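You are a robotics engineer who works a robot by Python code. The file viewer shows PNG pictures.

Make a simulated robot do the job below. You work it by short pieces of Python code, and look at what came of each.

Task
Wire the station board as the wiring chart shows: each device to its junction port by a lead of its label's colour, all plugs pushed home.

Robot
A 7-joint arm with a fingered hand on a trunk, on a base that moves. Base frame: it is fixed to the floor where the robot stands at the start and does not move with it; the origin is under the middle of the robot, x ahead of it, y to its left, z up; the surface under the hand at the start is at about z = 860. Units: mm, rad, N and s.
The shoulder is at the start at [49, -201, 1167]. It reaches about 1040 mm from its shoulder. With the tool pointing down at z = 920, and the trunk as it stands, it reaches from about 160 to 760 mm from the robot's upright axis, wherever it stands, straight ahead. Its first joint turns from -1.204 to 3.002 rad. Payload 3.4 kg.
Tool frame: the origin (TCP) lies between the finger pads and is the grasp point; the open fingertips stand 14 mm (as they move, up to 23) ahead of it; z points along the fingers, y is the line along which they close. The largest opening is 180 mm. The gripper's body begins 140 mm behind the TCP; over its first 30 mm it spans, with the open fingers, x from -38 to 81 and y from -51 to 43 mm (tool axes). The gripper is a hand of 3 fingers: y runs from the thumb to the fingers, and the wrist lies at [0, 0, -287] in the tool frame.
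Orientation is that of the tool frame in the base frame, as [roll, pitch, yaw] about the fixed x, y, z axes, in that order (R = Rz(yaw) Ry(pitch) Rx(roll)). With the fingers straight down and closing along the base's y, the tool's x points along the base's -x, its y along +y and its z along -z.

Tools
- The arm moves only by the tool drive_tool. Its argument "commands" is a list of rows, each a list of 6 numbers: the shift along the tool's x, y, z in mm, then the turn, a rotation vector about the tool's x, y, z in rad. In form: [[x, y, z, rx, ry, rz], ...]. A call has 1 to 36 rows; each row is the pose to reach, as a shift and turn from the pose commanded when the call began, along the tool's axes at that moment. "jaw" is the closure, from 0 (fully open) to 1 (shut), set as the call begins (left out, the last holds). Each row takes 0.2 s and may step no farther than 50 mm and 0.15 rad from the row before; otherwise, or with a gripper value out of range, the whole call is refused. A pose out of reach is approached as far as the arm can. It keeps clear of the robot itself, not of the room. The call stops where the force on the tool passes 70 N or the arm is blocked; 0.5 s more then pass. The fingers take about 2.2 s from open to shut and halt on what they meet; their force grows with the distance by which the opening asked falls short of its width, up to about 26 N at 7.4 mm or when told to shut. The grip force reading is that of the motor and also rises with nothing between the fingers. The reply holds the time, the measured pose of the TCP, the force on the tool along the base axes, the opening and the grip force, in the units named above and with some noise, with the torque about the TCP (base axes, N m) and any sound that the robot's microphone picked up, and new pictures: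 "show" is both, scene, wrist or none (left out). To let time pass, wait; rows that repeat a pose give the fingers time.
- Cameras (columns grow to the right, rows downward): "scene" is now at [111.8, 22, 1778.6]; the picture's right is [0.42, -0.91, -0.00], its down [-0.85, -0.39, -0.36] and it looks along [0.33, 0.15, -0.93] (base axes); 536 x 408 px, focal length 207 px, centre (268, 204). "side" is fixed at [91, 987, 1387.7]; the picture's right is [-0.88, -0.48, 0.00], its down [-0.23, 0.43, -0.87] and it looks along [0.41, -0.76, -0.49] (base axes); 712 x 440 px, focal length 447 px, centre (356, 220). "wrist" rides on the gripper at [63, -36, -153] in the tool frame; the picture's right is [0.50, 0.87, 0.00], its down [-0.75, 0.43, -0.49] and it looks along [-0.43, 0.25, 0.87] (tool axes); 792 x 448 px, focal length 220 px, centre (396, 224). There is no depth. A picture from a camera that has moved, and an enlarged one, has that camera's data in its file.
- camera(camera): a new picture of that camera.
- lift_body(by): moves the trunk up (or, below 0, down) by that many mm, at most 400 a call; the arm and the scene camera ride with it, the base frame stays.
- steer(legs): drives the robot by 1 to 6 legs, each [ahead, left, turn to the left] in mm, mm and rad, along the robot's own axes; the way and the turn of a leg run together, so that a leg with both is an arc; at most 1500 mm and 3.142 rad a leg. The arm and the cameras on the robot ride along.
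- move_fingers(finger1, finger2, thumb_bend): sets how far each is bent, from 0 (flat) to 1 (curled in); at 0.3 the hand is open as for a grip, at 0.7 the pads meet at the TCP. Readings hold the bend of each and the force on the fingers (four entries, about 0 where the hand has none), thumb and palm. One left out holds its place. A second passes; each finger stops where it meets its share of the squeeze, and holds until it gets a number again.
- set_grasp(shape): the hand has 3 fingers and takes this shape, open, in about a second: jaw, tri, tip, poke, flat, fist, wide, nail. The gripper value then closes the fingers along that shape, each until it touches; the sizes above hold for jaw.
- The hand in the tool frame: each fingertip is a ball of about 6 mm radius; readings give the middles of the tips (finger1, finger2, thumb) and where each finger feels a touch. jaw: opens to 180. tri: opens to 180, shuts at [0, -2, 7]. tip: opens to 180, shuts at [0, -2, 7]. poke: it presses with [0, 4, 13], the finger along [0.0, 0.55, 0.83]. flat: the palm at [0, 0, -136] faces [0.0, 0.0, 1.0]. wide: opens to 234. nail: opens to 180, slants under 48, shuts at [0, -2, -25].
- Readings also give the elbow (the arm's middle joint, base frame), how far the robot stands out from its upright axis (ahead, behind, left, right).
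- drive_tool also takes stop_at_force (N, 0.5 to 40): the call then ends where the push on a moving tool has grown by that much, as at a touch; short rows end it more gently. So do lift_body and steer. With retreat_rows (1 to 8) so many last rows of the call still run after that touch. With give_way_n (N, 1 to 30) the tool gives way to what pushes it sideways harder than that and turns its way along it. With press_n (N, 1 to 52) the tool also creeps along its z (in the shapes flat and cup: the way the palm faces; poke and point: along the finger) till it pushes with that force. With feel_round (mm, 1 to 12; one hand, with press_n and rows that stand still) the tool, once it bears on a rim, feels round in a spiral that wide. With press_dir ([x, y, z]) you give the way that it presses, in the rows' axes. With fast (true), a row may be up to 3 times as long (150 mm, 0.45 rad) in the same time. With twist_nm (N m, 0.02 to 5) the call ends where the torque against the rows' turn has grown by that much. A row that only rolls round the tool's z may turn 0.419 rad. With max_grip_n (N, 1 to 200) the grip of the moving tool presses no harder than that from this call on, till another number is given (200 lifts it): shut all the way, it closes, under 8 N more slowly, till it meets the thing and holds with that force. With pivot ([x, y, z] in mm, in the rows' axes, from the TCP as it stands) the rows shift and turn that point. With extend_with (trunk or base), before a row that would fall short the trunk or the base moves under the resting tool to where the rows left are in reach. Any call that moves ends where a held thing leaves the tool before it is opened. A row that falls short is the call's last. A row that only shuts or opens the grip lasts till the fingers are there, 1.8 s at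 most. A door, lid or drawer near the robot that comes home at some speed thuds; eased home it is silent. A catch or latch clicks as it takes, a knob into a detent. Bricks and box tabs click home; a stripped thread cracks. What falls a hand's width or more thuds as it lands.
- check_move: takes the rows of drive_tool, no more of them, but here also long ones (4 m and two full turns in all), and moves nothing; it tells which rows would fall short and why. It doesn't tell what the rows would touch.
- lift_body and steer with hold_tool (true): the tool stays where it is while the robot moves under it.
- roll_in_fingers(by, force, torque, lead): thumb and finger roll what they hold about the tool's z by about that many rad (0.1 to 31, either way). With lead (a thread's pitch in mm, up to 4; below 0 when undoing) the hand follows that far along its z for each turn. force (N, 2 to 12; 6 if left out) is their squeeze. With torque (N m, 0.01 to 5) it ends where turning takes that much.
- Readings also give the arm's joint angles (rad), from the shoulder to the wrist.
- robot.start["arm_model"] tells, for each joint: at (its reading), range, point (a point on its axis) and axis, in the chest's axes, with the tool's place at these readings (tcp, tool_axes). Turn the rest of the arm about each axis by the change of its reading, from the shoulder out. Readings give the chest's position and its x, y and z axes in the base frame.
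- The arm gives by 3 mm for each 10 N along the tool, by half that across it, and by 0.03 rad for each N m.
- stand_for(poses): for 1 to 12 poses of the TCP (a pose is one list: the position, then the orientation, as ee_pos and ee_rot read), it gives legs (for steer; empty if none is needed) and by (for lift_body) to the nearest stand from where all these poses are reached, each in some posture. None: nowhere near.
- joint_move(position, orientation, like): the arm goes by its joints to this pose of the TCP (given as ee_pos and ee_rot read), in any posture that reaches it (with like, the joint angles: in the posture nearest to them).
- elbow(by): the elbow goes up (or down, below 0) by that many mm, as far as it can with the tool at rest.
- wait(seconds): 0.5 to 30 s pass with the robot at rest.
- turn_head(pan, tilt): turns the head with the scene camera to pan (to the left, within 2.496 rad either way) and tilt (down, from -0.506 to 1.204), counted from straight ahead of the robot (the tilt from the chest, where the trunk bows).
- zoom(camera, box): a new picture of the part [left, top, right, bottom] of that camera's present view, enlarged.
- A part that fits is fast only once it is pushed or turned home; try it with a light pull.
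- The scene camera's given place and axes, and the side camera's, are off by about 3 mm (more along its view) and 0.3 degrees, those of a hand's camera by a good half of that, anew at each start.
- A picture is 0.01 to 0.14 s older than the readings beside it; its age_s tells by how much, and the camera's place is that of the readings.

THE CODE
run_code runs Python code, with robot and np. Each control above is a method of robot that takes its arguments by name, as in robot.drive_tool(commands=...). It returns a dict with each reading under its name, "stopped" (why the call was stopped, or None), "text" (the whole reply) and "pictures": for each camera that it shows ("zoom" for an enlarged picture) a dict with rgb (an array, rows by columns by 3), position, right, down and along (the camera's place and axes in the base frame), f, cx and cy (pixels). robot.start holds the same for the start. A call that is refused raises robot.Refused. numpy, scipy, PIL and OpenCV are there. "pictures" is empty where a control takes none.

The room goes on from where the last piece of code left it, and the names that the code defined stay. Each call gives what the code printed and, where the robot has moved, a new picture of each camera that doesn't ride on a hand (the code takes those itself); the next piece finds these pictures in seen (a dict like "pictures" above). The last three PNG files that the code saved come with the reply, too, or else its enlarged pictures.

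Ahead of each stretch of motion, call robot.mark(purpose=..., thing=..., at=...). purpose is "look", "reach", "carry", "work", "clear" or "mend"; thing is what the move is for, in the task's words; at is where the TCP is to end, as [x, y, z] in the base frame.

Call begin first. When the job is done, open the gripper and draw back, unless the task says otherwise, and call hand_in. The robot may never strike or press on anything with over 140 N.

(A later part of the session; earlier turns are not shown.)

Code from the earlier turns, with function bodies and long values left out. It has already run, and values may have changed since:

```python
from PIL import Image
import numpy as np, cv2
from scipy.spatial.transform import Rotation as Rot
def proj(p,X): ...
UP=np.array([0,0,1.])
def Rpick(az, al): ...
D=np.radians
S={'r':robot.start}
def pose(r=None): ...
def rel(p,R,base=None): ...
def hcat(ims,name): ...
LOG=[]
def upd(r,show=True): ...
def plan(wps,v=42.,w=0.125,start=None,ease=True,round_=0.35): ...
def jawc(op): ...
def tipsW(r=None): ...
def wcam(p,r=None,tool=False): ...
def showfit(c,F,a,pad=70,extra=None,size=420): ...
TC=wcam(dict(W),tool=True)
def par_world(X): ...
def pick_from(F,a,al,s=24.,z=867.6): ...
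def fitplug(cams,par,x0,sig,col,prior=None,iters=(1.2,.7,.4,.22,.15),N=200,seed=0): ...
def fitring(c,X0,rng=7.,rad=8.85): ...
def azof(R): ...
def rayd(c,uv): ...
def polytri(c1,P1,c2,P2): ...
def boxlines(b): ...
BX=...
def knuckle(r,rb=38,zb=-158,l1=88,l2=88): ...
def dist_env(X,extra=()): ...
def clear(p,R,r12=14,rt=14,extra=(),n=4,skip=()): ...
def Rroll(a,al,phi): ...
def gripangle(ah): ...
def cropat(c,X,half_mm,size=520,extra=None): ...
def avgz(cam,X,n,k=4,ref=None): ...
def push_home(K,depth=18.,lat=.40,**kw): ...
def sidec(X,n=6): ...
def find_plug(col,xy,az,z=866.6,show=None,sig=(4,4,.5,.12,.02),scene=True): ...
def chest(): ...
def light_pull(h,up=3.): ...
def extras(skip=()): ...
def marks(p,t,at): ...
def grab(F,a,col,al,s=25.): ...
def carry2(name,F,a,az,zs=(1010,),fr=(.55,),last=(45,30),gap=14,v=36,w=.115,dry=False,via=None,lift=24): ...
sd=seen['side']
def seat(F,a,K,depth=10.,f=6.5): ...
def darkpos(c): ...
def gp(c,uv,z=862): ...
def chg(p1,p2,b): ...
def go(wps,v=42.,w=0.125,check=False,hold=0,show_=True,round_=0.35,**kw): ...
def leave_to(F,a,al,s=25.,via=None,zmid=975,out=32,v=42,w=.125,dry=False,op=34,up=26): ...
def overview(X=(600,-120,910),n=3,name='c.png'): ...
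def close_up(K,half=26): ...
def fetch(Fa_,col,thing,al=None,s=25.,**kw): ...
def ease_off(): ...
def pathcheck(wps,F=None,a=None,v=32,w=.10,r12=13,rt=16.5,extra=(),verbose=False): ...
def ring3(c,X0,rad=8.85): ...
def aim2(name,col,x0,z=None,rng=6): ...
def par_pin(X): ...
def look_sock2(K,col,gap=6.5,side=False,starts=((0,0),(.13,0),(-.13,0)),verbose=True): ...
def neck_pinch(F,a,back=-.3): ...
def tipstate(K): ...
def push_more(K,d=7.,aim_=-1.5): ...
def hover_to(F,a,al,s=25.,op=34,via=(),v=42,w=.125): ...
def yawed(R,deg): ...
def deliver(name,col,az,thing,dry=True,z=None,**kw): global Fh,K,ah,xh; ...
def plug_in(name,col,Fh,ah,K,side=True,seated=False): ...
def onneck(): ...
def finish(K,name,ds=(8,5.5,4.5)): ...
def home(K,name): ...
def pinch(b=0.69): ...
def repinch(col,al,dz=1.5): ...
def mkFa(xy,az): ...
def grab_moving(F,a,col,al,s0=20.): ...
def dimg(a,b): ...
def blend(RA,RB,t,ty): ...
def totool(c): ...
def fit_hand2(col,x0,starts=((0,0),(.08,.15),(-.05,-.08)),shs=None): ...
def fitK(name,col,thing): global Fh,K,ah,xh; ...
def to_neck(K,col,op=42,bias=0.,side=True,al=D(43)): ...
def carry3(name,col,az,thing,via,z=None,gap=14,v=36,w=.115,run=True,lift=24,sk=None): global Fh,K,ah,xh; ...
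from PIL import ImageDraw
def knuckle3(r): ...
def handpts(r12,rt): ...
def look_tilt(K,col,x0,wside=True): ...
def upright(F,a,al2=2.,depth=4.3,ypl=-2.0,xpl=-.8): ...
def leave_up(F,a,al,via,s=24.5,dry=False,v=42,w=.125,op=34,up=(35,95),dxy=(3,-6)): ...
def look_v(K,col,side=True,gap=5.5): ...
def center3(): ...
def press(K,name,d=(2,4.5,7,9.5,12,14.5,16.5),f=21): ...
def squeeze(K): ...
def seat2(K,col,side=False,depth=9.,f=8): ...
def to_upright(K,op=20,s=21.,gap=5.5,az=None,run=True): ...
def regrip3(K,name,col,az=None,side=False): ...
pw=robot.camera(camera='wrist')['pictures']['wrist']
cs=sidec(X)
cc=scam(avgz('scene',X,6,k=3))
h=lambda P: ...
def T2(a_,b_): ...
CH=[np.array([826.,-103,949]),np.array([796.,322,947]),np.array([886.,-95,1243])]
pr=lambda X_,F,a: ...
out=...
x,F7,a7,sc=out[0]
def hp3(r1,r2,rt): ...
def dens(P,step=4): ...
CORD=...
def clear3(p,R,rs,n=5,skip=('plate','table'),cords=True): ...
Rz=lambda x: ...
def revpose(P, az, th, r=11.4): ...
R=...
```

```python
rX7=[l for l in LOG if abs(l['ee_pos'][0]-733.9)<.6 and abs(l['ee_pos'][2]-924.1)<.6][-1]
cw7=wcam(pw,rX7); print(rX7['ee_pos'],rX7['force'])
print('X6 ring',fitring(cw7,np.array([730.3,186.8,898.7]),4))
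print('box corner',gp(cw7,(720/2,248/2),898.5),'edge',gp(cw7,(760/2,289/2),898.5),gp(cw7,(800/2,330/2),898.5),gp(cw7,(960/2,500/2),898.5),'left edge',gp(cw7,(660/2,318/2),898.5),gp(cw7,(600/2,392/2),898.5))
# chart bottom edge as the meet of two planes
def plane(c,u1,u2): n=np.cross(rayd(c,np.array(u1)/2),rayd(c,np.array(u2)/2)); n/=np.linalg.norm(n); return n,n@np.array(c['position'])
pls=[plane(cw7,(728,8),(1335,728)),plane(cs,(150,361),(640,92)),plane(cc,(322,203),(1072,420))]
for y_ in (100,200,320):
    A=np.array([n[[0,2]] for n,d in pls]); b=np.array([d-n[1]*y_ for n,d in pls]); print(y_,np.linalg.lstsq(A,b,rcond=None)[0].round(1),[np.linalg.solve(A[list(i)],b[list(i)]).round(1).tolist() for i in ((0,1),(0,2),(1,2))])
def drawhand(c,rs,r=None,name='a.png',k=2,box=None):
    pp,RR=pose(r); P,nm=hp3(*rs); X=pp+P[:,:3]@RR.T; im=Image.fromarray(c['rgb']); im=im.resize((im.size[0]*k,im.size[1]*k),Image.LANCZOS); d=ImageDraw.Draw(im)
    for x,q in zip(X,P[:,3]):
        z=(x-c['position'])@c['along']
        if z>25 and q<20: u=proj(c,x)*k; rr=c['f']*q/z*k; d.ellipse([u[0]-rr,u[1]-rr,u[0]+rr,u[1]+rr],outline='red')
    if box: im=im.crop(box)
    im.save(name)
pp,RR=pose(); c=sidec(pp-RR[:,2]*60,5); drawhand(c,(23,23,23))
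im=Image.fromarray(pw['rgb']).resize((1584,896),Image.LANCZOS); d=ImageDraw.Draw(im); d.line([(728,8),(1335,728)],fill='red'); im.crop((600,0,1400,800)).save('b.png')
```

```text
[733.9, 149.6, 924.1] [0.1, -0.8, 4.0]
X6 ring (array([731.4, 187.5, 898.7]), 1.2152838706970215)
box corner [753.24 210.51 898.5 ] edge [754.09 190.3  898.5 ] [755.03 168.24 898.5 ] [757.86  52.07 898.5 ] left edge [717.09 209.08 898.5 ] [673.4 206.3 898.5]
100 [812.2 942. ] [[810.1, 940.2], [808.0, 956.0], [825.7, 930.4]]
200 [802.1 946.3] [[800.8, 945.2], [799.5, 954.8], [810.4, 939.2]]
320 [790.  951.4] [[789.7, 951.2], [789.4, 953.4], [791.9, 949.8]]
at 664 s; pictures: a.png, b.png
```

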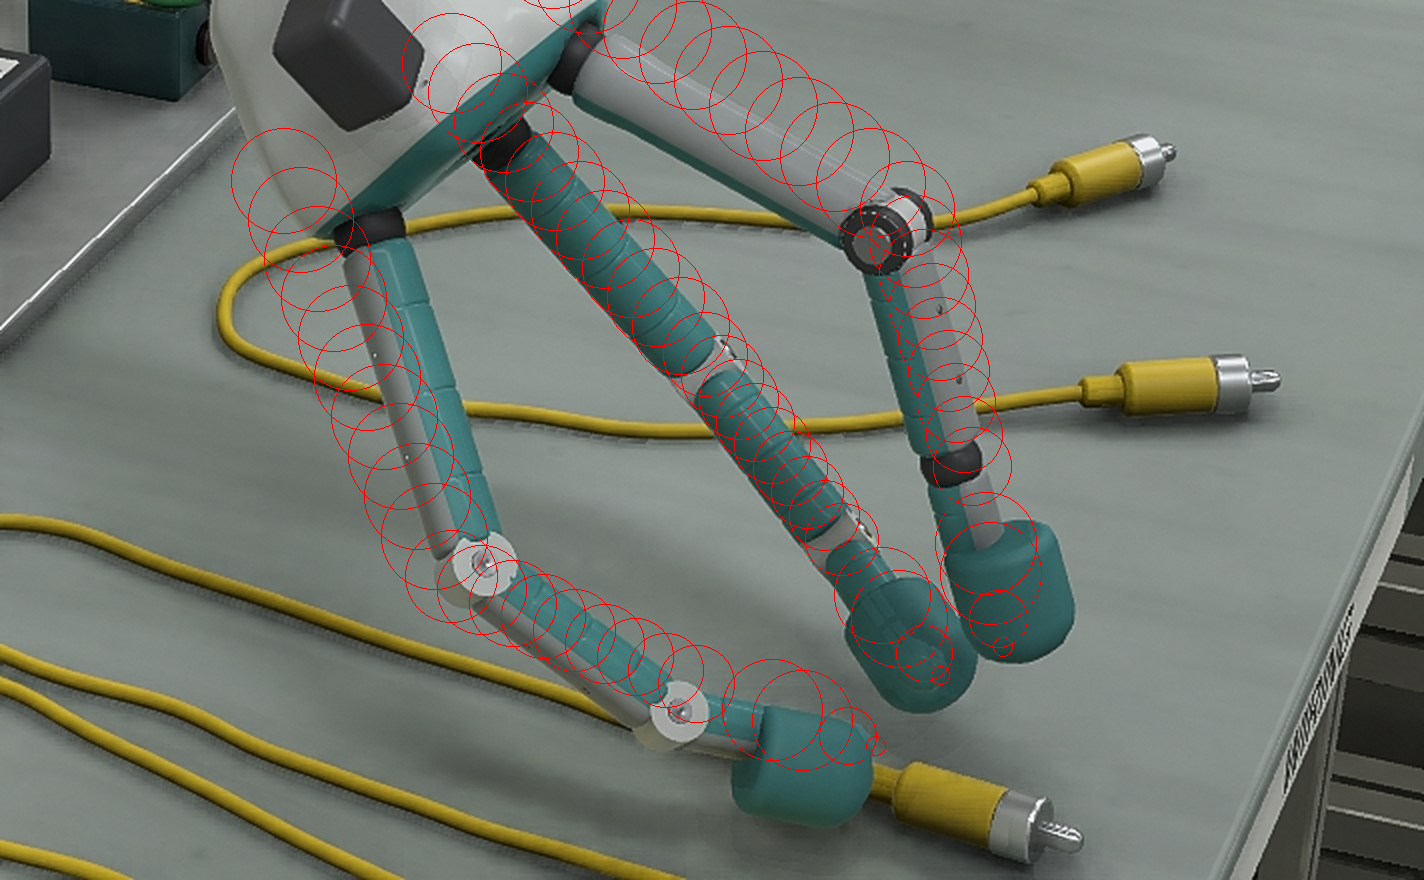

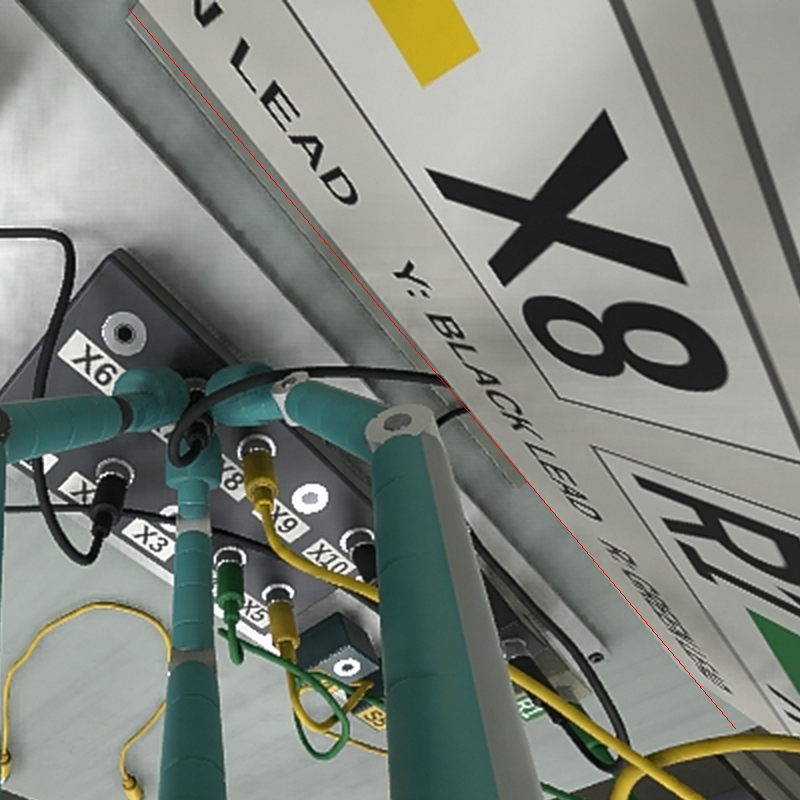

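```python
ct=totool(c); T=np.array(S['r']['fingertips']); print(T, ct['position'].round())
def onplane(ct,uv,u,off):
    u=np.array([*u,0.]); n=np.cross(u,[0,0,1.]); n*=np.sign(n@ct['position']); d=rayd(ct,np.array(uv)/2); t=(off-n@ct['position'])/(n@d); X=ct['position']+t*d; return round(float(X@u),1),round(float(X[2]),1)
im=Image.fromarray(c['rgb']).resize((1424,880),Image.LANCZOS); d=ImageDraw.Draw(im)
for t_ in T: u=proj(ct,t_)*2; rr=ct['f']*6/((t_-ct['position'])@ct['along'])*2; d.ellipse([u[0]-rr,u[1]-rr,u[0]+rr,u[1]+rr],outline='red')
im.crop((400,150,1200,880)).resize((1200,1095),Image.LANCZOS).save('a.png')
for nm,uv,u,off in (('th k',(876,243),(0,-1),7),('th k far',(898,220),(0,-1),-7),('th j',(951,465),(0,-1),0),('th base',(578,62),(0,-1),0),('th pad top outer',(1052,524),(0,-1),0),('th pad outer low',(1074,618),(0,-1),0),('th pad end',(1020,663),(0,-1),0),('th pad inner',(945,570),(0,-1),0),('f1 k',(485,561),(.866,.5),7),('f1 j',(681,711),(.866,.5),6),('f1 base',(370,230),(.866,.5),0)):
    print(nm,onplane(ct,uv,u,off))
```

```text
[[ 20.3  12.1   7.2]
 [-19.7  12.1   6.6]
 [ -0.2 -23.    6.9]] [ 774. -559.  -99.]
th k (62.7, -70.7)
th k far (61.2, -71.1)
th j (38.1, -24.9)
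th base (30.0, -138.0)
th pad top outer (48.0, -3.0)
th pad outer low (37.6, 15.5)
th pad end (20.1, 17.1)
th pad inner (20.4, -7.7)
f1 k (63.8, -70.2)
f1 j (50.9, -20.4)
f1 base (34.1, -138.8)
at 664 s; pictures: a.png
```

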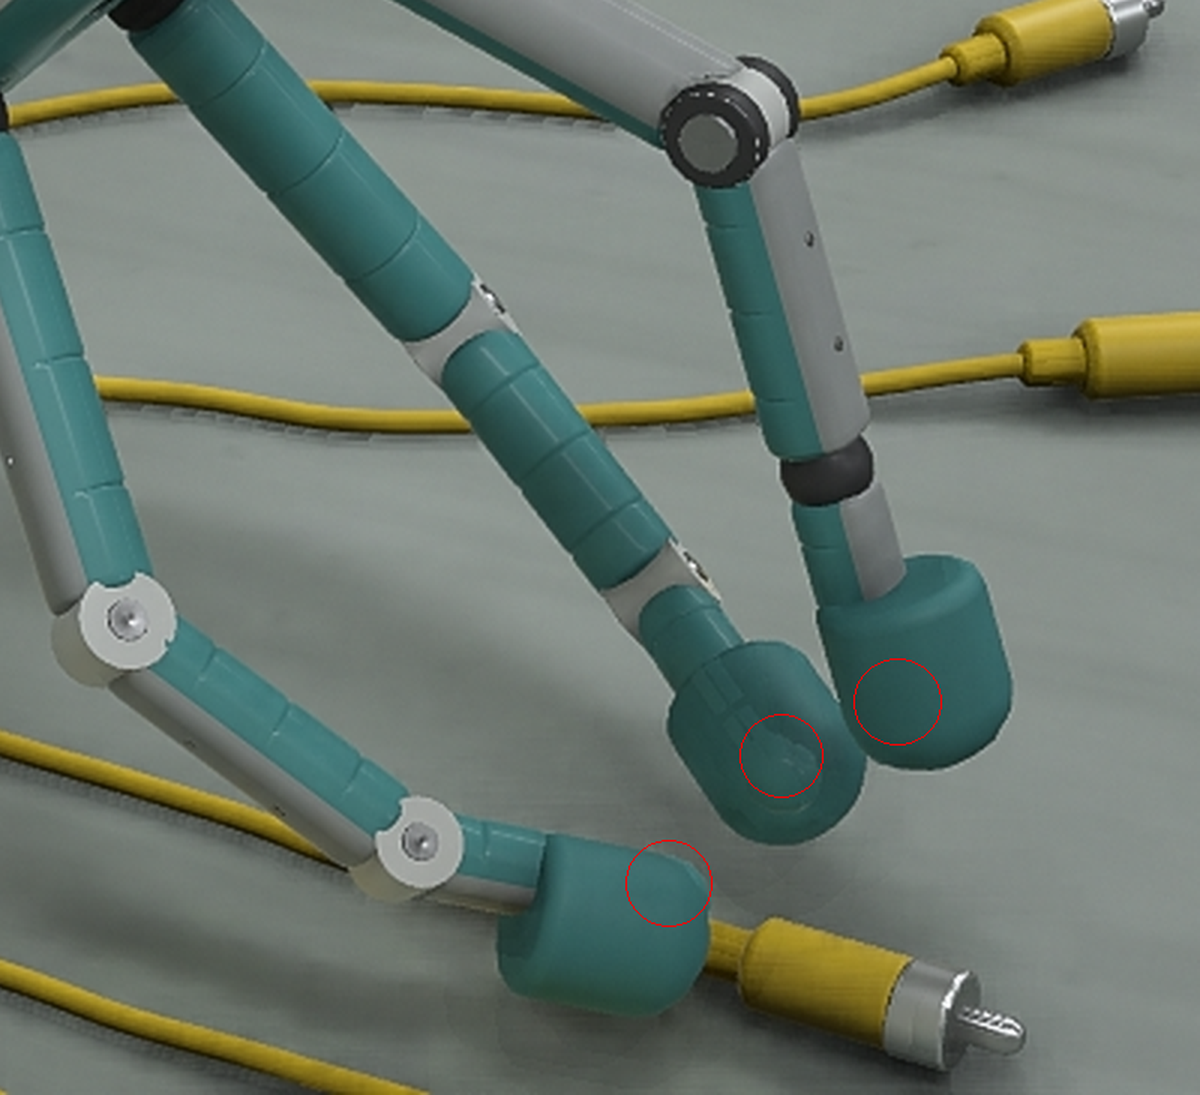

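```python
def hp3(r1,r2,rt):
    P=[];nm=[]
    for name,u,r in (('f1',(.866,.5),r1),('f2',(-.866,.5),r2),('th',(0,-1),rt)):
        j=np.array([21.6+.8*r,-25]) if name=='th' else np.array([29.5+.8*r,-21.]); k=np.array([52.5+.45*r,-69.5]); T=np.array([r,7.]); b=np.array([31,-138.])
        seq=[(T+(j-T)*t,6+t) for t in np.linspace(0,1,6)]+[(j+(k-j)*t,7+1.5*t) for t in np.linspace(.125,1,8)]+[(k+(b-k)*t,8.5+t) for t in np.linspace(.1,1,10)]
        for i,(q,rad) in enumerate(seq): P.append([u[0]*q[0],u[1]*q[0],q[1],rad]); nm.append(name+'_%d'%i)
    for q,n in (([63,-36,-155,22],'cam'),([0,0,-175,48],'palm'),([0,0,-240,40],'wrist'),([0,0,-287,55],'wrist')): P.append(q); nm.append(n)
    return np.array(P,float),np.array(nm)
BX['J']['c']=np.array([700.,105.,882.25]); CH=[np.array([823.,-103,948]),np.array([794.,322,948]),np.array([884.,-95,1243])]
def revpose(P,az,th,r=11.4,roll=0):
    R=Rpick(D(az+180),D(90-th)); R=Rot.from_rotvec(np.array([np.cos(D(az)),np.sin(D(az)),0])*D(roll)).as_matrix()@R@Rz(D(-120)); mid=np.array([-.433*r,-.25*r,7.3]); return np.array(P)-R@mid,R
res=[]
for s_,r0,r1 in ((39,11.4,13.5),(36,11.4,13.5),(28,14.9,17),(24,14.9,17)):
  for az_ in (200,206,212,218,224,230):
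    for th in (18,22,26,30,34,38):
      for roll in (-8,0,8):
        p,R=revpose(F7+s_*a7,az_,th,r0,roll); cl=clear3(p,R,(9,r1,r1),3,cords=False); res.append((cl[0][0],s_,az_,th,roll,cl))
res.sort(key=lambda o:-o[0])
for o in res[:8]+[o for o in res if o[4]==0 and o[2]>=212][:6]+[o for o in res if o[1]<30][:4]: print(o[1:])
```

```text
(39, 200, 30, 8, [(-3.7, 'chart', 'f1_9'), (-3.3, 'J', 'th_6'), (12.3, 'plugX8', 'f2_13')])
(39, 206, 22, 8, [(-3.8, 'chart', 'f1_13'), (-3.1, 'J', 'th_6'), (20.9, 'plugX8', 'f2_13')])
(36, 200, 22, 8, [(-3.8, 'chart', 'f1_13'), (-2.2, 'J', 'th_6'), (17.2, 'plugX8', 'f2_13')])
(39, 218, 18, 8, [(-3.9, 'chart', 'f1_14'), (-3.5, 'J', 'th_6'), (33.0, 'plugX8', 'f2_13')])
(39, 230, 18, 8, [(-3.9, 'chart', 'f1_11'), (-3.8, 'J', 'th_6'), (43.1, 'plugX8', 'f2_14')])
(39, 230, 26, 0, [(-3.9, 'chart', 'f1_11'), (-3.3, 'J', 'th_5'), (34.4, 'plugX2', 'th_15')])
(39, 206, 18, 8, [(-4.0, 'chart', 'f1_15'), (-0.4, 'J', 'th_6'), (25.9, 'plugX8', 'f2_13')])
(39, 224, 22, 0, [(-4.0, 'chart', 'f1_14'), (-1.2, 'J', 'th_5'), (34.0, 'plugX8', 'f2_15')])
(39, 230, 26, 0, [(-3.9, 'chart', 'f1_11'), (-3.3, 'J', 'th_5'), (34.4, 'plugX2', 'th_15')])
(39, 224, 22, 0, [(-4.0, 'chart', 'f1_14'), (-1.2, 'J', 'th_5'), (34.0, 'plugX8', 'f2_15')])
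(36, 218, 22, 0, [(-4.0, 'chart', 'f1_13'), (-2.4, 'J', 'th_5'), (25.3, 'plugX8', 'f2_14')])
(39, 224, 26, 0, [(-4.1, 'chart', 'f1_12'), (-2.8, 'J', 'th_5'), (28.2, 'plugX8', 'f2_16')])
(36, 230, 22, 0, [(-4.2, 'chart', 'f1_12'), (-3.8, 'J', 'th_5'), (37.1, 'plugX2', 'th_14')])
(28, 218, 18, 0, [(-4.2, 'chart', 'f1_14'), (-3.4, 'J', 'th_4'), (25.2, 'plugX8', 'f2_14')])
(28, 200, 18, 0, [(-4.1, 'chart', 'f1_14'), (-1.2, 'J', 'th_5'), (8.2, 'plugX8', 'f2_13')])
(28, 206, 30, -8, [(-4.2, 'plugX8', 'f2_15'), (-4.1, 'J', 'th_5'), (-4.0, 'chart', 'f1_9')])
(28, 212, 30, -8, [(-4.2, 'J', 'th_4'), (-4.0, 'chart', 'f1_9'), (3.2, 'plugX8', 'f2_16')])
(28, 218, 18, 0, [(-4.2, 'chart', 'f1_14'), (-3.4, 'J', 'th_4'), (25.2, 'plugX8', 'f2_14')])
at 664 s; pictures: none, as the robot has not moved
```

```python
_de=dist_env if '_de' not in globals() else _de
def dist_env(X,extra=()):
    out=_de(X,extra); e1=CH[1]-CH[0];e2=CH[2]-CH[0]; n=np.cross(e1,e2); n/=np.linalg.norm(n); n*=-np.sign(n[0])
    u=(X-CH[0])@e1/(e1@e1); v=(X-CH[0])@e2/(e2@e2); s=(X-CH[0])@n; ins=(u>0)&(u<1)&(v>0)&(v<1)&(s<0)
    out['chart']=np.where(ins,s,out['chart']); out['post']=np.minimum(out['post'],np.linalg.norm(X-np.c_[820+0*X[:,0],243+0*X[:,0],np.clip(X[:,2],860,1000)],axis=1)-6)
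    return out
res=[]
for s_,r0 in ((39,11.4),(36,11.4),(28,14.9)):
  for az_ in (200,206,212,218,224,230,236):
    for th in (22,26,30,34,38):
        p,R=revpose(F7+s_*a7+UP*2,az_,th,r0); cl=clear3(p,R,(7,r0+3,r0+.7),3,cords=False); res.append((cl[0][0],s_,az_,th,cl))
res.sort(key=lambda o:-o[0])
for o in res[:8]+[o for o in res if o[1]<30][:3]: print(o[1:])
print('V-groove on top')
res=[]
for s_ in (27,22,17):
  for az_ in (206,212,218,224,230,236):
    for th in (26,30,34,38,42):
        p,R=revpose(F7+s_*a7+UP*8.6,az_,th,11); cl=clear3(p,R,(9,11,11),3,cords=False); res.append((cl[0][0],s_,az_,th,cl))
res.sort(key=lambda o:-o[0])
for o in res[:5]: print(o[1:])
print('usual grasp')
res=[]
for x_ in (735,750,765):
  for y_ in (205,220,235,250):
    b=[]
    for az_ in range(260,370,10):
      for al_ in (45,55):
        Fq,aq=mkFa((x_,y_),az_); p,R=pick_from(Fq,aq,D(al_),s=16,z=875.3); cl=clear3(p,R,(15,15,15),9); hard=[c_ for c_ in cl if not(c_[1][0]=='c' and '@' in c_[1] and int(c_[1].split('@')[1])>45)]; b.append((hard[0][0],az_,al_,hard[0][1]))
    print(x_,y_,sorted(b)[::-1][:3])
```

```text
(39, 236, 30, [(-3.2, 'J', 'th_5'), (-2.1, 'chart', 'f1_9'), (25.0, 'post', 'f1_5')])
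(39, 230, 30, [(-3.3, 'J', 'th_5'), (-3.0, 'chart', 'f1_9'), (25.2, 'post', 'f1_5')])
(36, 236, 26, [(-3.5, 'J', 'th_5'), (-2.7, 'chart', 'f1_9'), (24.8, 'post', 'f1_5')])
(39, 224, 30, [(-3.6, 'chart', 'f1_9'), (-3.0, 'J', 'th_5'), (22.8, 'plugX8', 'f2_16')])
(36, 212, 30, [(-3.6, 'chart', 'f1_9'), (-3.5, 'J', 'th_5'), (8.5, 'plugX8', 'f2_15')])
(36, 230, 26, [(-3.6, 'chart', 'f1_9'), (-3.5, 'J', 'th_5'), (25.1, 'post', 'f1_5')])
(39, 200, 34, [(-3.7, 'J', 'th_6'), (-3.0, 'chart', 'f1_9'), (3.4, 'plugX8', 'f2_14')])
(39, 236, 26, [(-3.7, 'chart', 'f1_9'), (-1.6, 'J', 'th_5'), (21.9, 'post', 'f1_5')])
(28, 206, 26, [(-4.2, 'J', 'th_5'), (-3.8, 'chart', 'f1_9'), (3.2, 'plugX8', 'f2_14')])
(28, 212, 26, [(-4.2, 'J', 'th_5'), (-3.5, 'chart', 'f1_9'), (8.5, 'plugX8', 'f2_14')])
(28, 218, 26, [(-4.8, 'J', 'th_4'), (-2.8, 'chart', 'f1_9'), (15.1, 'plugX8', 'f2_15')])
V-groove on top
(27, 206, 30, [(-1.6, 'plugX8', 'f2_13'), (-1.5, 'J', 'th_4'), (-0.4, 'chart', 'f1_8')])
(27, 224, 26, [(-1.7, 'J', 'th_4'), (-0.8, 'chart', 'f1_8'), (22.0, 'plugX8', 'f2_14')])
(27, 230, 26, [(-1.9, 'J', 'th_4'), (0.7, 'chart', 'f1_8'), (25.3, 'plugX2', 'th_14')])
(27, 236, 26, [(-1.9, 'J', 'th_4'), (2.4, 'chart', 'f1_8'), (21.3, 'plugX2', 'th_13')])
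(22, 206, 26, [(-1.9, 'J', 'th_4'), (-0.9, 'chart', 'f1_8'), (-0.9, 'plugX8', 'f2_13')])
usual grasp
735 205 [(-13.3, 270, 45, 'J'), (-13.3, 260, 45, 'J'), (-13.9, 280, 45, 'J')]
735 220 [(-6.2, 310, 55, 'J'), (-7.0, 320, 55, 'J'), (-9.9, 300, 55, 'cY1@32')]
735 235 [(1.7, 280, 45, 'J'), (1.6, 270, 45, 'J'), (-0.9, 280, 55, 'J')]
735 250 [(5.0, 270, 55, 'Y1'), (4.2, 280, 55, 'Y1'), (3.9, 270, 45, 'Y1')]
750 205 [(-12.6, 270, 55, 'J'), (-12.6, 270, 45, 'J'), (-14.9, 290, 55, 'J')]
750 220 [(0.1, 280, 55, 'J'), (-2.1, 290, 55, 'J'), (-2.4, 270, 45, 'J')]
750 235 [(5.6, 290, 55, 'J'), (3.9, 280, 45, 'J'), (2.9, 290, 45, 'cY1@36')]
750 250 [(9.8, 290, 55, 'Y1'), (8.2, 290, 45, 'Y1'), (2.8, 300, 55, 'Y1')]
765 205 [(-8.8, 280, 55, 'chart'), (-10.1, 280, 45, 'cY1@28'), (-10.7, 290, 55, 'J')]
765 220 [(0.7, 290, 55, 'J'), (-2.1, 280, 45, 'cY1@28'), (-2.4, 300, 55, 'J')]
765 235 [(9.7, 300, 55, 'plugY1'), (3.9, 290, 55, 'chart'), (1.0, 290, 45, 'cY1@28')]
765 250 [(11.1, 300, 55, 'Y1'), (8.2, 300, 45, 'Y1'), (6.1, 310, 55, 'Y1')]
at 664 s; pictures: none, as the robot has not moved
```

```python
CORD['cX8']=[(737,107.5,941),(737,107,965),(742,98,985),(752,70,1010),(765,30,1035),(780,-20,1060)]
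CORD['cX10']=[(743.5,29,941),(743,32,958),(738,45,968),(725,72,962),(708,103,948),(690,131,936),(660,160,925),(630,182,918)]
for s_ in (26,):
  for az_ in (218,224,230):
    for th in (26,29,32):
        r0=9.;hgt=np.sqrt(12.85**2-(.866*r0)**2); p,R=revpose(F7+s_*a7+UP*hgt,az_,th,r0); print('top',az_,th,clear3(p,R,(r0,r0,r0),4))
for dxy in ((-4,25),(-8,32),(-12,40),(-16,48)):
  b=[]
  for az_ in (218,224,230,236,242):
    for th in (14,18,22,26,30):
        p,R=revpose(F7+26*a7+[*dxy,0],az_,th,14.9); cl=clear3(p,R,(15,17.5,17.5),3,cords=False); b.append((cl[0][0],az_,th,clear3(p,R,(15,17.5,17.5),4)))
  b.sort(key=lambda o:-o[0]); print(dxy); [print('  ',o) for o in b[:3]]
print('box top')
for P_ in ((722,172),(728,175),(715,180),(725,185)):
  for az_ in (255,270,285):
    b=[(clear3(*revpose([*P_,905.8],az_,th,14.9),(15,17.5,17.5),3,skip=('plate','table','J')),th) for th in (0,8,16,24)]; b.sort(key=lambda o:-o[0][0][0])
    Fq,aq=mkFa(P_,az_); print(P_,az_,'lay',b[0],'\n      usual',clear3(*pick_from(Fq,aq,D(44),s=16,z=906),(15,15,15),3,skip=('plate','table','J')))
```

```text
top 218 26 [(-5.3, 'cX2@60', 'th_13'), (-0.6, 'chart', 'f1_8'), (0.0, 'J', 'th_4'), (5.8, 'cX8@36', 'f2_18')]
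top 218 29 [(-9.1, 'cX2@60', 'th_13'), (-1.2, 'J', 'th_4'), (0.6, 'cX8@32', 'f2_18'), (1.9, 'chart', 'f1_8')]
top 218 32 [(-8.3, 'cX2@52', 'th_14'), (-4.3, 'cX8@28', 'f2_18'), (-2.5, 'J', 'th_4'), (4.1, 'chart', 'f1_7')]
top 224 26 [(-4.0, 'cX2@56', 'th_13'), (-0.2, 'J', 'th_4'), (0.6, 'chart', 'f1_8'), (8.1, 'cX8@44', 'f2_20')]
top 224 29 [(-4.2, 'cX2@52', 'th_13'), (-1.4, 'J', 'th_4'), (1.8, 'cX8@44', 'f2_20'), (3.1, 'chart', 'f1_8')]
top 224 32 [(-3.9, 'cX8@40', 'f2_20'), (-3.4, 'cX2@48', 'th_14'), (-2.6, 'J', 'th_4'), (5.1, 'chart', 'f1_7')]
top 230 26 [(-0.4, 'J', 'th_4'), (1.0, 'cX2@48', 'th_13'), (2.1, 'chart', 'f1_8'), (11.6, 'cX8@48', 'f2_20')]
top 230 29 [(-1.5, 'J', 'th_4'), (1.4, 'cX2@48', 'th_13'), (4.4, 'chart', 'f1_8'), (4.9, 'cX8@48', 'f2_21')]
top 230 32 [(-2.7, 'J', 'th_4'), (-1.8, 'cX8@48', 'f2_21'), (2.6, 'cX2@40', 'th_14'), (6.3, 'chart', 'f1_7')]
(-4, 25)
   (-0.6, 218, 30, [(-7.5, 'cX2@124', 'th_5'), (-0.6, 'J', 'th_5'), (1.1, 'chart', 'f1_9'), (15.6, 'post', 'f1_5')])
   (-2.4, 218, 26, [(-7.5, 'cX2@124', 'th_5'), (-2.4, 'chart', 'f1_9'), (0.4, 'J', 'th_5'), (12.3, 'post', 'f1_5')])
   (-3.4, 224, 22, [(-8.7, 'cX2@120', 'th_5'), (-3.4, 'chart', 'f1_9'), (-1.9, 'J', 'th_4'), (9.9, 'post', 'f1_5')])
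(-8, 32)
   (4.1, 218, 30, [(-5.0, 'cX2@132', 'th_4'), (4.1, 'chart', 'f1_8'), (6.7, 'J', 'th_5'), (16.1, 'post', 'f1_5')])
   (2.3, 224, 30, [(-6.8, 'cX2@128', 'th_4'), (2.3, 'J', 'th_6'), (5.6, 'chart', 'f1_8'), (17.4, 'post', 'f1_5')])
   (1.8, 224, 26, [(-6.4, 'cX2@128', 'th_4'), (1.8, 'chart', 'f1_9'), (3.7, 'J', 'th_5'), (14.6, 'post', 'f1_5')])
(-12, 40)
   (8.8, 224, 30, [(-2.1, 'cX2@140', 'th_3'), (8.8, 'chart', 'f1_8'), (10.3, 'J', 'th_6'), (20.6, 'post', 'f1_5')])
   (7.3, 218, 30, [(0.5, 'cX2@140', 'th_3'), (7.3, 'chart', 'f1_8'), (8.1, 'J', 'f2_8'), (18.7, 'post', 'f1_5')])
   (6.9, 230, 26, [(-3.5, 'cX2@136', 'th_3'), (6.9, 'chart', 'f1_9'), (7.6, 'J', 'th_6'), (21.1, 'post', 'f1_5')])
(-16, 48)
   (13.5, 230, 30, [(0.8, 'cX2@148', 'th_3'), (13.5, 'J', 'th_7'), (13.8, 'chart', 'f1_8'), (28.3, 'post', 'f1_5')])
   (11.2, 236, 26, [(0.1, 'cX2@144', 'th_2'), (11.2, 'J', 'th_6'), (12.4, 'chart', 'f1_9'), (30.1, 'post', 'f1_9')])
   (10.4, 224, 30, [(2.7, 'cX2@148', 'th_3'), (10.4, 'J', 'f2_8'), (12.0, 'chart', 'f1_8'), (25.7, 'post', 'f1_5')])
box top
(722, 172) 255 lay ([(-3.8, 'cX2@16', 'th_8'), (0.5, 'plugX2', 'th_7'), (9.1, 'cX10@160', 'th_7')], 16) 
      usual [(3.1, 'chart', 'f2_13'), (13.6, 'cX2@80', 'f1_3'), (18.8, 'post', 'f2_15')]
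(722, 172) 270 lay ([(-5.3, 'plugX2', 'th_7'), (-2.4, 'cX2@84', 'f1_2'), (-1.3, 'cX10@148', 'th_7')], 24) 
      usual [(11.1, 'cY1@28', 'palm'), (17.3, 'cX2@72', 'f1_3'), (18.0, 'chart', 'f2_13')]
(722, 172) 285 lay ([(-0.7, 'cX2@12', 'th_8'), (3.3, 'plugX2', 'th_6'), (10.5, 'cX10@148', 'th_6')], 0) 
      usual [(8.1, 'cX2@108', 'f2_4'), (14.1, 'cY1@144', 'f1_14'), (24.2, 'plugX2', 'f1_1')]
(728, 175) 255 lay ([(-6.9, 'cX2@20', 'th_9'), (4.5, 'plugX2', 'th_8'), (13.5, 'cX10@160', 'th_7')], 16) 
      usual [(-2.0, 'chart', 'f2_13'), (9.5, 'cX2@84', 'f1_3'), (12.2, 'post', 'f2_14')]
(728, 175) 270 lay ([(-0.5, 'plugX2', 'th_7'), (-0.2, 'cX2@92', 'f1_1'), (2.5, 'cX10@144', 'th_8')], 24) 
      usual [(10.6, 'cY1@28', 'palm'), (11.9, 'chart', 'f2_13'), (13.7, 'cX2@76', 'f1_3')]
(728, 175) 285 lay ([(-2.5, 'cX2@92', 'f1_2'), (9.3, 'plugX2', 'th_7'), (15.8, 'cX10@144', 'th_7')], 0) 
      usual [(12.1, 'cX2@112', 'f2_4'), (13.9, 'cY1@48', 'palm'), (30.0, 'plugX2', 'f1_2')]
(715, 180) 255 lay ([(-2.6, 'cX2@100', 'f1_2'), (18.8, 'plugX2', 'th_6'), (21.7, 'cX10@176', 'th_5')], 0) 
      usual [(9.2, 'chart', 'f2_13'), (10.5, 'cX2@52', 'th_3'), (13.4, 'cY1@60', 'f1_19')]
(715, 180) 270 lay ([(-2.3, 'cX2@28', 'th_7'), (10.2, 'plugX2', 'th_6'), (16.5, 'cX10@168', 'th_5')], 0) 
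      usual [(5.6, 'cY1@120', 'f1_14'), (8.0, 'cX2@108', 'f2_4'), (24.3, 'chart', 'f2_13')]
(715, 180) 285 lay ([(-2.9, 'plugX2', 'th_6'), (-2.6, 'cX2@8', 'th_8'), (4.5, 'cX10@148', 'th_7')], 16) 
      usual [(-0.8, 'cX2@108', 'f2_4'), (4.4, 'cY1@148', 'f1_13'), (26.0, 'plugY1', 'f2_17')]
(725, 185) 255 lay ([(-3.9, 'cX2@100', 'f1_0'), (5.0, 'plugX2', 'th_8'), (12.0, 'cX10@164', 'th_8')], 24) 
      usual [(-0.3, 'chart', 'f2_13'), (10.4, 'cY1@32', 'f1_21'), (11.0, 'cX2@88', 'f1_2')]
(725, 185) 270 lay ([(-6.1, 'cX2@8', 'th_9'), (-1.4, 'plugX2', 'th_8'), (7.5, 'cX10@152', 'th_8')], 24) 
      usual [(7.9, 'cY1@92', 'f1_17'), (12.6, 'cX2@108', 'f2_2'), (14.2, 'chart', 'f2_13')]
(725, 185) 285 lay ([(1.1, 'cX2@96', 'f1_1'), (8.7, 'plugX2', 'th_7'), (16.8, 'cX10@148', 'th_7')], 8) 
      usual [(5.4, 'cX2@112', 'f2_3'), (7.0, 'cY1@132', 'f1_14'), (21.3, 'plugY1', 'f2_17')]
at 664 s; pictures: none, as the robot has not moved
```

```python
def pathcheck3(wps,rs,v=42,w=.125,ease=True,round_=.35,skip=('plate','table'),n=6,start=None):
    pl=plan(wps,v,w,ease=ease,round_=round_,start=start); worst={}
    fine=plan(wps,v/4,w/4,ease=False,round_=round_*4,start=start)
    for i,(q,Q) in enumerate(fine):
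        for d,k,nm in clear3(q,Q,rs,n=8,skip=skip):
            kk=k.split('@')[0]
            if kk not in worst or d<worst[kk][0]: worst[kk]=(d,k,nm,round(i/len(fine),2))
    t=robot.check_move(commands=[[float(x) for x in rel(*q)] for q in pl[:36]])['text'] if start is None else 'every (not tested)'; S['reach']=t
    print(len(pl),'rows;',sorted(worst.values())[:n],t.split('\n')[0] if t.startswith('every') else t); return pl
pg,Rg=revpose(F7+28*a7+UP*11.2,229,27,7.2); print(pg,np.degrees(azof(Rg))%360,clear3(pg,Rg,(7.2,7.2,7.2),5))
pp,RR=pose(); u=-Rg[:,2]; hv=pg+u*16+UP*8
wps=[(pp+[10,0,40],blend(RR,Rg,.05,.05)),(np.array([520,205,1020.]),blend(RR,Rg,.55,.55)),(np.array([700,195,1020.]),blend(RR,Rg,.92,.92)),(pg+u*40+UP*45+[0,12,0],Rg),(hv,Rg)]
pl=pathcheck3(wps+[(pg,Rg)],(7.2,7.2,7.2)); pl=pathcheck3(wps,(7.2,7.2,7.2))
```

```text
[779.46 185.85 893.86] 171.94224300000087 [(1.1, 'J', 'th_4'), (1.1, 'cX2@52', 'th_13'), (2.4, 'chart', 'f1_8'), (10.2, 'cX8@48', 'f2_20'), (25.4, 'plugX2', 'th_14')]
16 rows; [(1.1, 'J', 'th_4', 0.98), (1.1, 'cX2@52', 'th_13', 0.98), (2.4, 'chart', 'f1_8', 0.98), (10.2, 'cX8@48', 'f2_20', 0.98), (25.4, 'plugX2', 'th_14', 0.98), (26.7, 'plugX8', 'f2_14', 0.98)] every row is in reach
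15 rows; [(7.3, 'chart', 'f1_5', 0.98), (10.0, 'cX2@36', 'th_13', 0.98), (11.0, 'cX8@56', 'f2_18', 0.98), (15.7, 'J', 'th_2', 0.98), (29.2, 'plugX2', 'th_13', 0.98), (29.9, 'plugX8', 'f2_10', 0.98)] every row is in reach
at 664 s; pictures: scene, side
```

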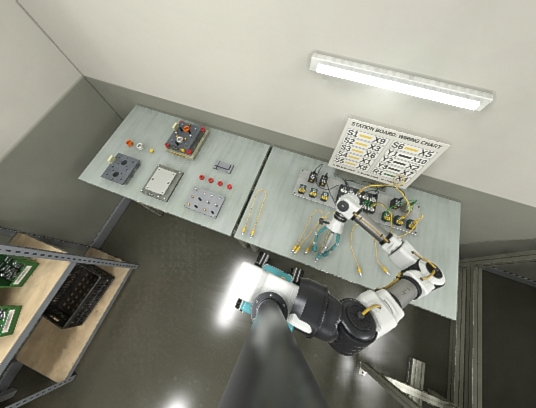

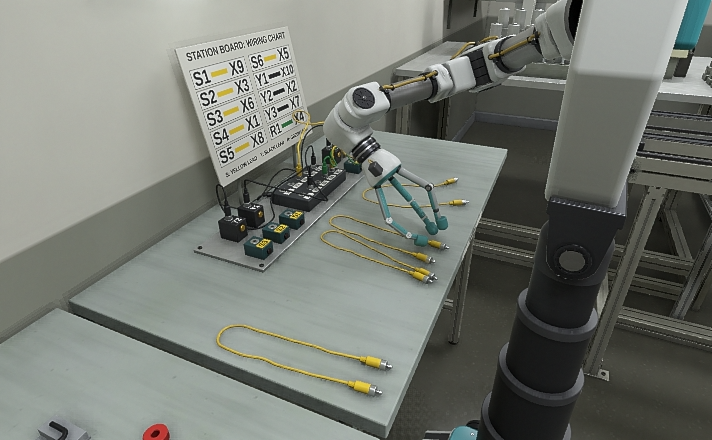

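```python
L_=[(l['opening'],np.hypot(*np.array(l['fingertips'])[:,:2].T).round(1).tolist(),l['bend']) for l in LOG if max(l['finger forces'])<.3 and np.ptp(np.hypot(*np.array(l['fingertips'])[:,:2].T))<1.2]
L_.sort(); 
for o in L_[::max(1,len(L_)//14)]: print(o)
print([ (l['opening'],l['fingertips'],l['finger forces'],l['touch']) for l in LOG[-12:-6]])
```

```text
(2.7, [8.2, 9.0, 7.9], [0.69, 0.69, 0.7])
(3.9, [8.2, 7.9, 8.3], [0.69, 0.69, 0.69])
(20.6, [16.3, 16.3, 16.0], [0.65, 0.66, 0.65])
(23.0, [18.0, 18.5, 18.2], [0.65, 0.65, 0.65])
(29.4, [21.6, 22.2, 22.3], [0.63, 0.63, 0.64])
(29.9, [22.0, 21.7, 21.7], [0.63, 0.63, 0.63])
(32.9, [23.2, 23.2, 23.0], [0.63, 0.62, 0.63])
(33.8, [23.4, 23.9, 22.8], [0.62, 0.63, 0.62])
(34.1, [22.9, 22.7, 22.7], [0.62, 0.62, 0.62])
(34.2, [23.7, 23.4, 23.7], [0.62, 0.63, 0.62])
(34.4, [24.2, 23.5, 23.6], [0.62, 0.62, 0.63])
(34.7, [23.7, 23.6, 23.3], [0.62, 0.62, 0.62])
(35.1, [23.7, 23.8, 23.2], [0.63, 0.62, 0.62])
(38.3, [26.1, 27.3, 26.2], [0.61, 0.61, 0.62])
(41.6, [27.8, 28.3, 28.9], [0.61, 0.6, 0.61])
(41.8, [26.8, 26.3, 27.2], [0.61, 0.61, 0.6])
(41.9, [28.3, 27.3, 27.5], [0.61, 0.61, 0.61])
(42.0, [27.5, 27.2, 27.9], [0.61, 0.61, 0.61])
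(43.2, [28.0, 27.7, 27.6], [0.61, 0.61, 0.6])
(59.3, [36.2, 36.6, 36.3], [0.57, 0.57, 0.57])
Traceback (most recent call last):
  File "code284", line 4, in <module>
    print([ (l['opening'],l['fingertips'],l['finger forces'],l['touch']) for l in LOG[-12:-6]])
                                                             ~^^^^^^^^^
KeyError: 'touch'
at 664 s; pictures: none, as the robot has not moved
```

```python
marks('mend','black plug that came out of X7',pg)
r=go(wps,jaw=jawc(2),max_grip_n=10)
pp,RR=pose(); cw=wcam(avgz('wrist',RR.T@(F7+20*a7-pp),3,k=2,ref=TC))
pr=lambda X_,F,a: .05*(F[:,2]-875)**2+30*X_[:,4]**2
out=sorted([fitplug([cw],par_world,[*(F7+16*a7),D(224),.0],(2,2,.5,.08,.02),'black',prior=pr,N=260,seed=i,iters=(1.,.7,.4,.25,.2)) for i in range(2)],key=lambda o:-o[3])
for o in out: print(o[0][:3].round(1),np.degrees(o[0][3:]).round(1),round(o[3],3))
hcat([showfit(cw,out[0][1],out[0][2],size=600,pad=200),cropat(sidec(pp),pp+UP*15,75,600)],'a.png')
p=robot.camera(camera='wrist')['pictures']['wrist']; Image.fromarray(p['rgb']).resize((1584,896),Image.LANCZOS).save('b.png')
```

```text
t 667.6 stop: None | p [773.9, 176.9, 915.6] F [0.1, 0.3, 0.3] M [-0.01, -0.01, 0.02] open 0.0 grip 9.7 
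   ff [0.0, 0.0, 0.0, 0.0, 0.0, 0.1] tips [[3.6, 4.2, 7.7], [-4.7, 3.6, 7.2], [-0.1, -2.9, 6.9]] q [1.065, 0.735, -1.229, 1.564, 1.239, -1.08, 0.949]
   >> ["joints allow a turn about the tool's z of: [2.094, -4.014]", 'stops so far: 1']
[772.5 176.6 875. ] [228.7  -0. ] 0.351
[772.5 176.6 875. ] [228.7  -0. ] 0.351
at 668 s; pictures: scene, side, a.png, b.png
```

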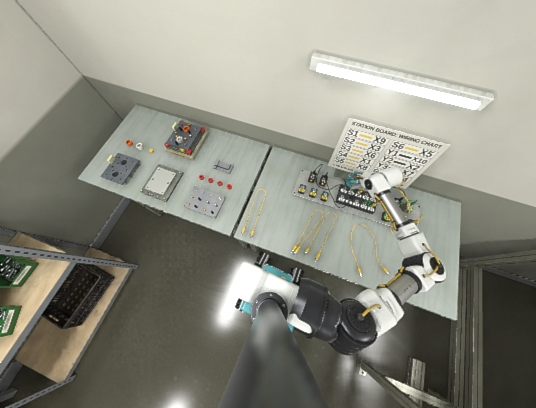

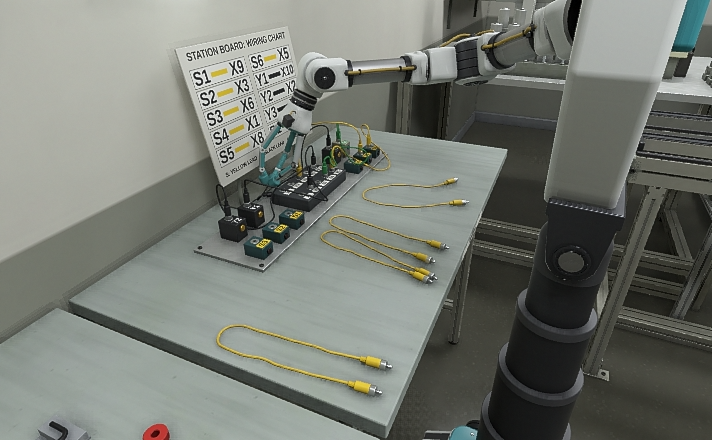

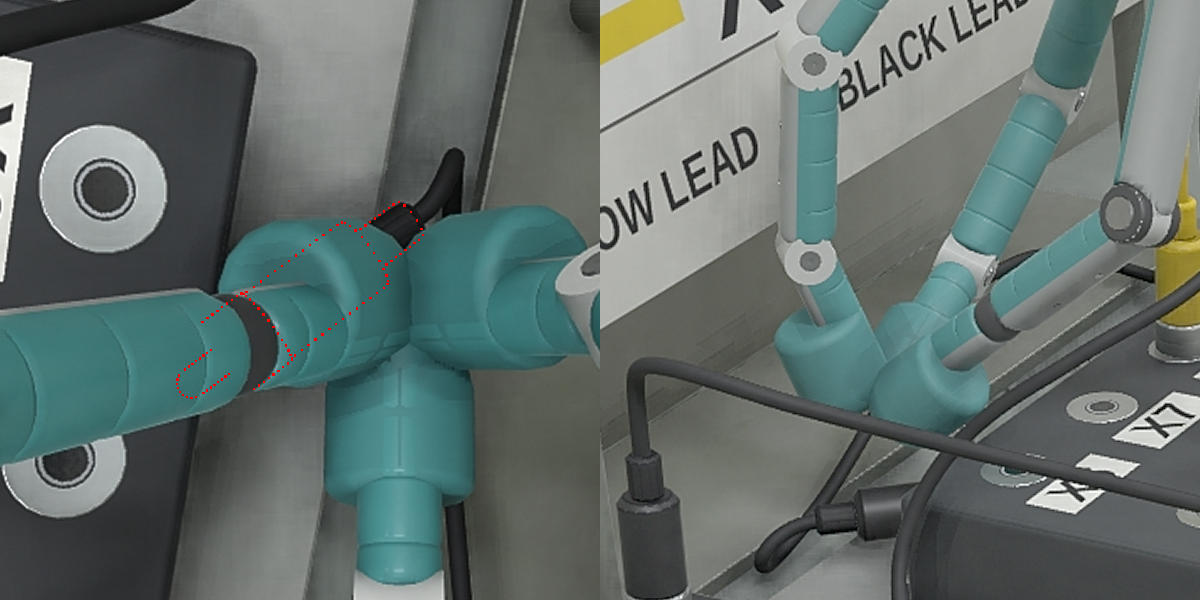

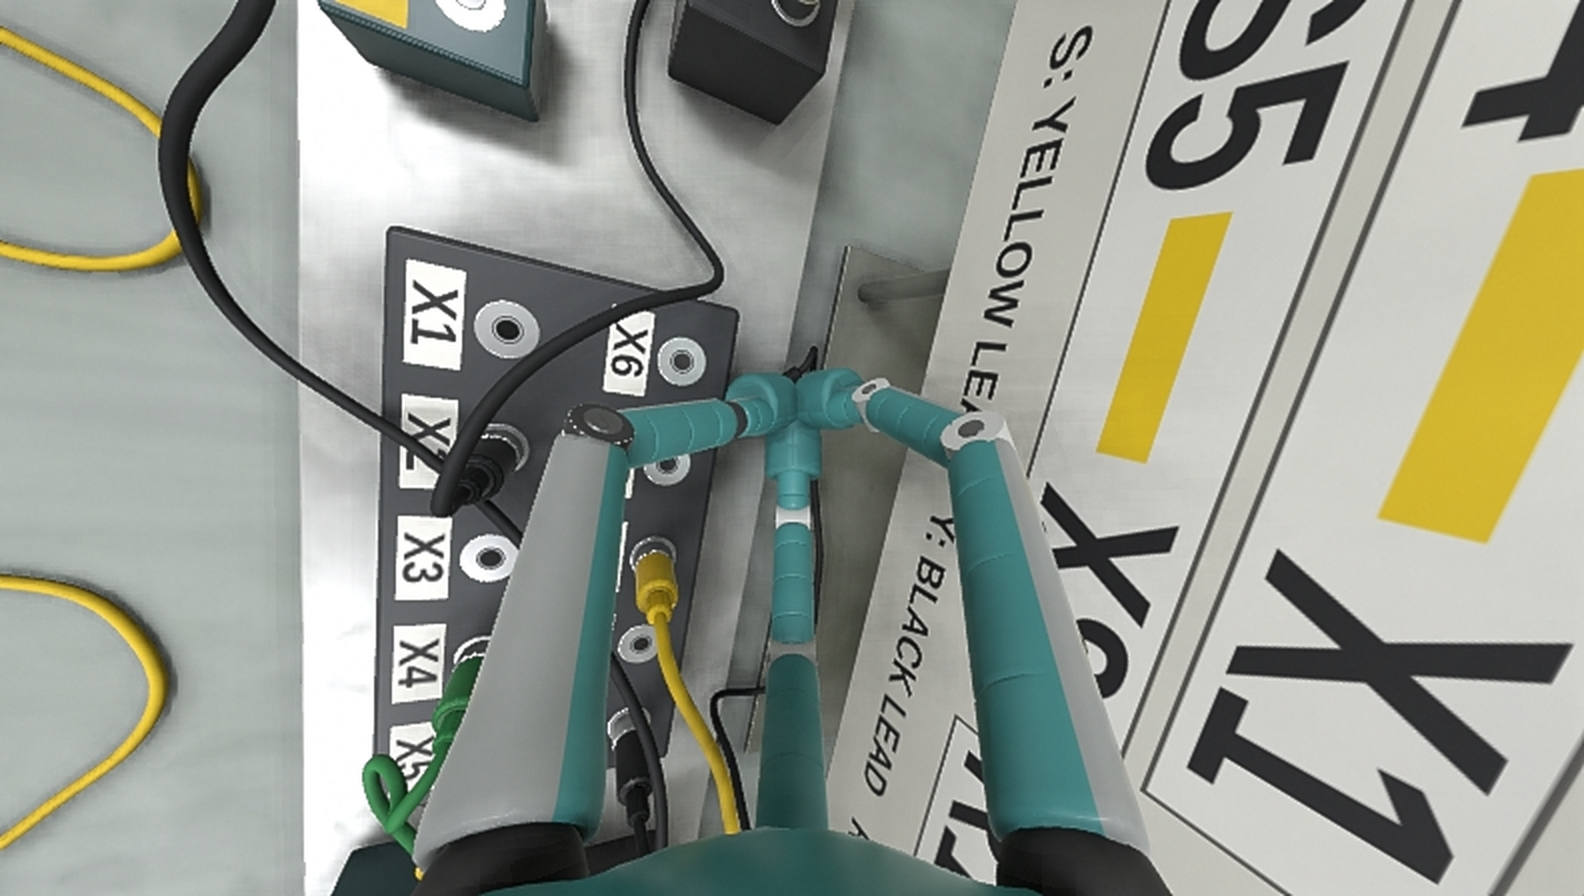

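```python
pg,Rg=revpose(F7+28*a7+UP*10.4,229,27,8.8); pp,RR=pose(); print(clear3(pg,Rg,(8.8,8.8,8.8),3))
m=pg+UP*5+u*2
pts=[pp+(m-pp)*k for k in(.25,.5,.75,1)]+[m+(pg-m)*k for k in(.4,.7)]+[pg-UP*k for k in(-.4,.4,1.2,2,2.8,3.6,4.4)]
r=upd(robot.drive_tool(commands=[[float(x) for x in rel(q,Rg)] for q in pts],jaw=jawc(5),stop_at_force=2.0)); print(r.get('touch')); print(tipsW().round(1), (pose()[0]-pg).round(1))
pp,RR=pose(); cw=wcam(avgz('wrist',RR.T@(F7+24*a7-pp),2,k=1,ref=TC))
hcat([cropat(cw,pp,70,700),cropat(sidec(pp),pp+UP*15,75,700)],'a.png')
```

```text
[(0.1, 'J', 'th_4'), (0.5, 'cX2@52', 'th_13'), (1.4, 'chart', 'f1_8')]
t 669.8 stop: stopped in row 9: the force on the tool changed by as much as was asked; the commanded pose now lies on the row's line, as far along as the tool got | p [780.2, 186.9, 896.1] F [0.4, 0.8, 0.4] M [-0.02, 0.02, 0.0] open 5.0 grip 0.1 
   ff [0.0, 0.0, 0.1, 0.0, 1.0, 0.1] tips [[7.0, 4.7, 6.8], [-7.2, 4.3, 7.5], [-0.4, -7.7, 6.5]] q [1.049, 0.693, -1.241, 1.513, 1.211, -1.059, 0.944]
   >> ['touch: [-, -, [-3.2, -26.6, -11.6]]', "joints allow a turn about the tool's z of: [3.142, -4.014]", 'stops so far: 1', "stopped in row 9: the force on the tool changed by as much as was asked; the commanded pose now lies on the row's line, as far along as the tool got"]
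[None, None, [-3.2, -26.6, -11.6]]
[[787.6 194.5 893.8]
 [785.6 181.9 887.6]
 [774.8 190.5 888.4]] [0.3 0.5 2.7]
at 670 s; pictures: scene, side, a.png
```

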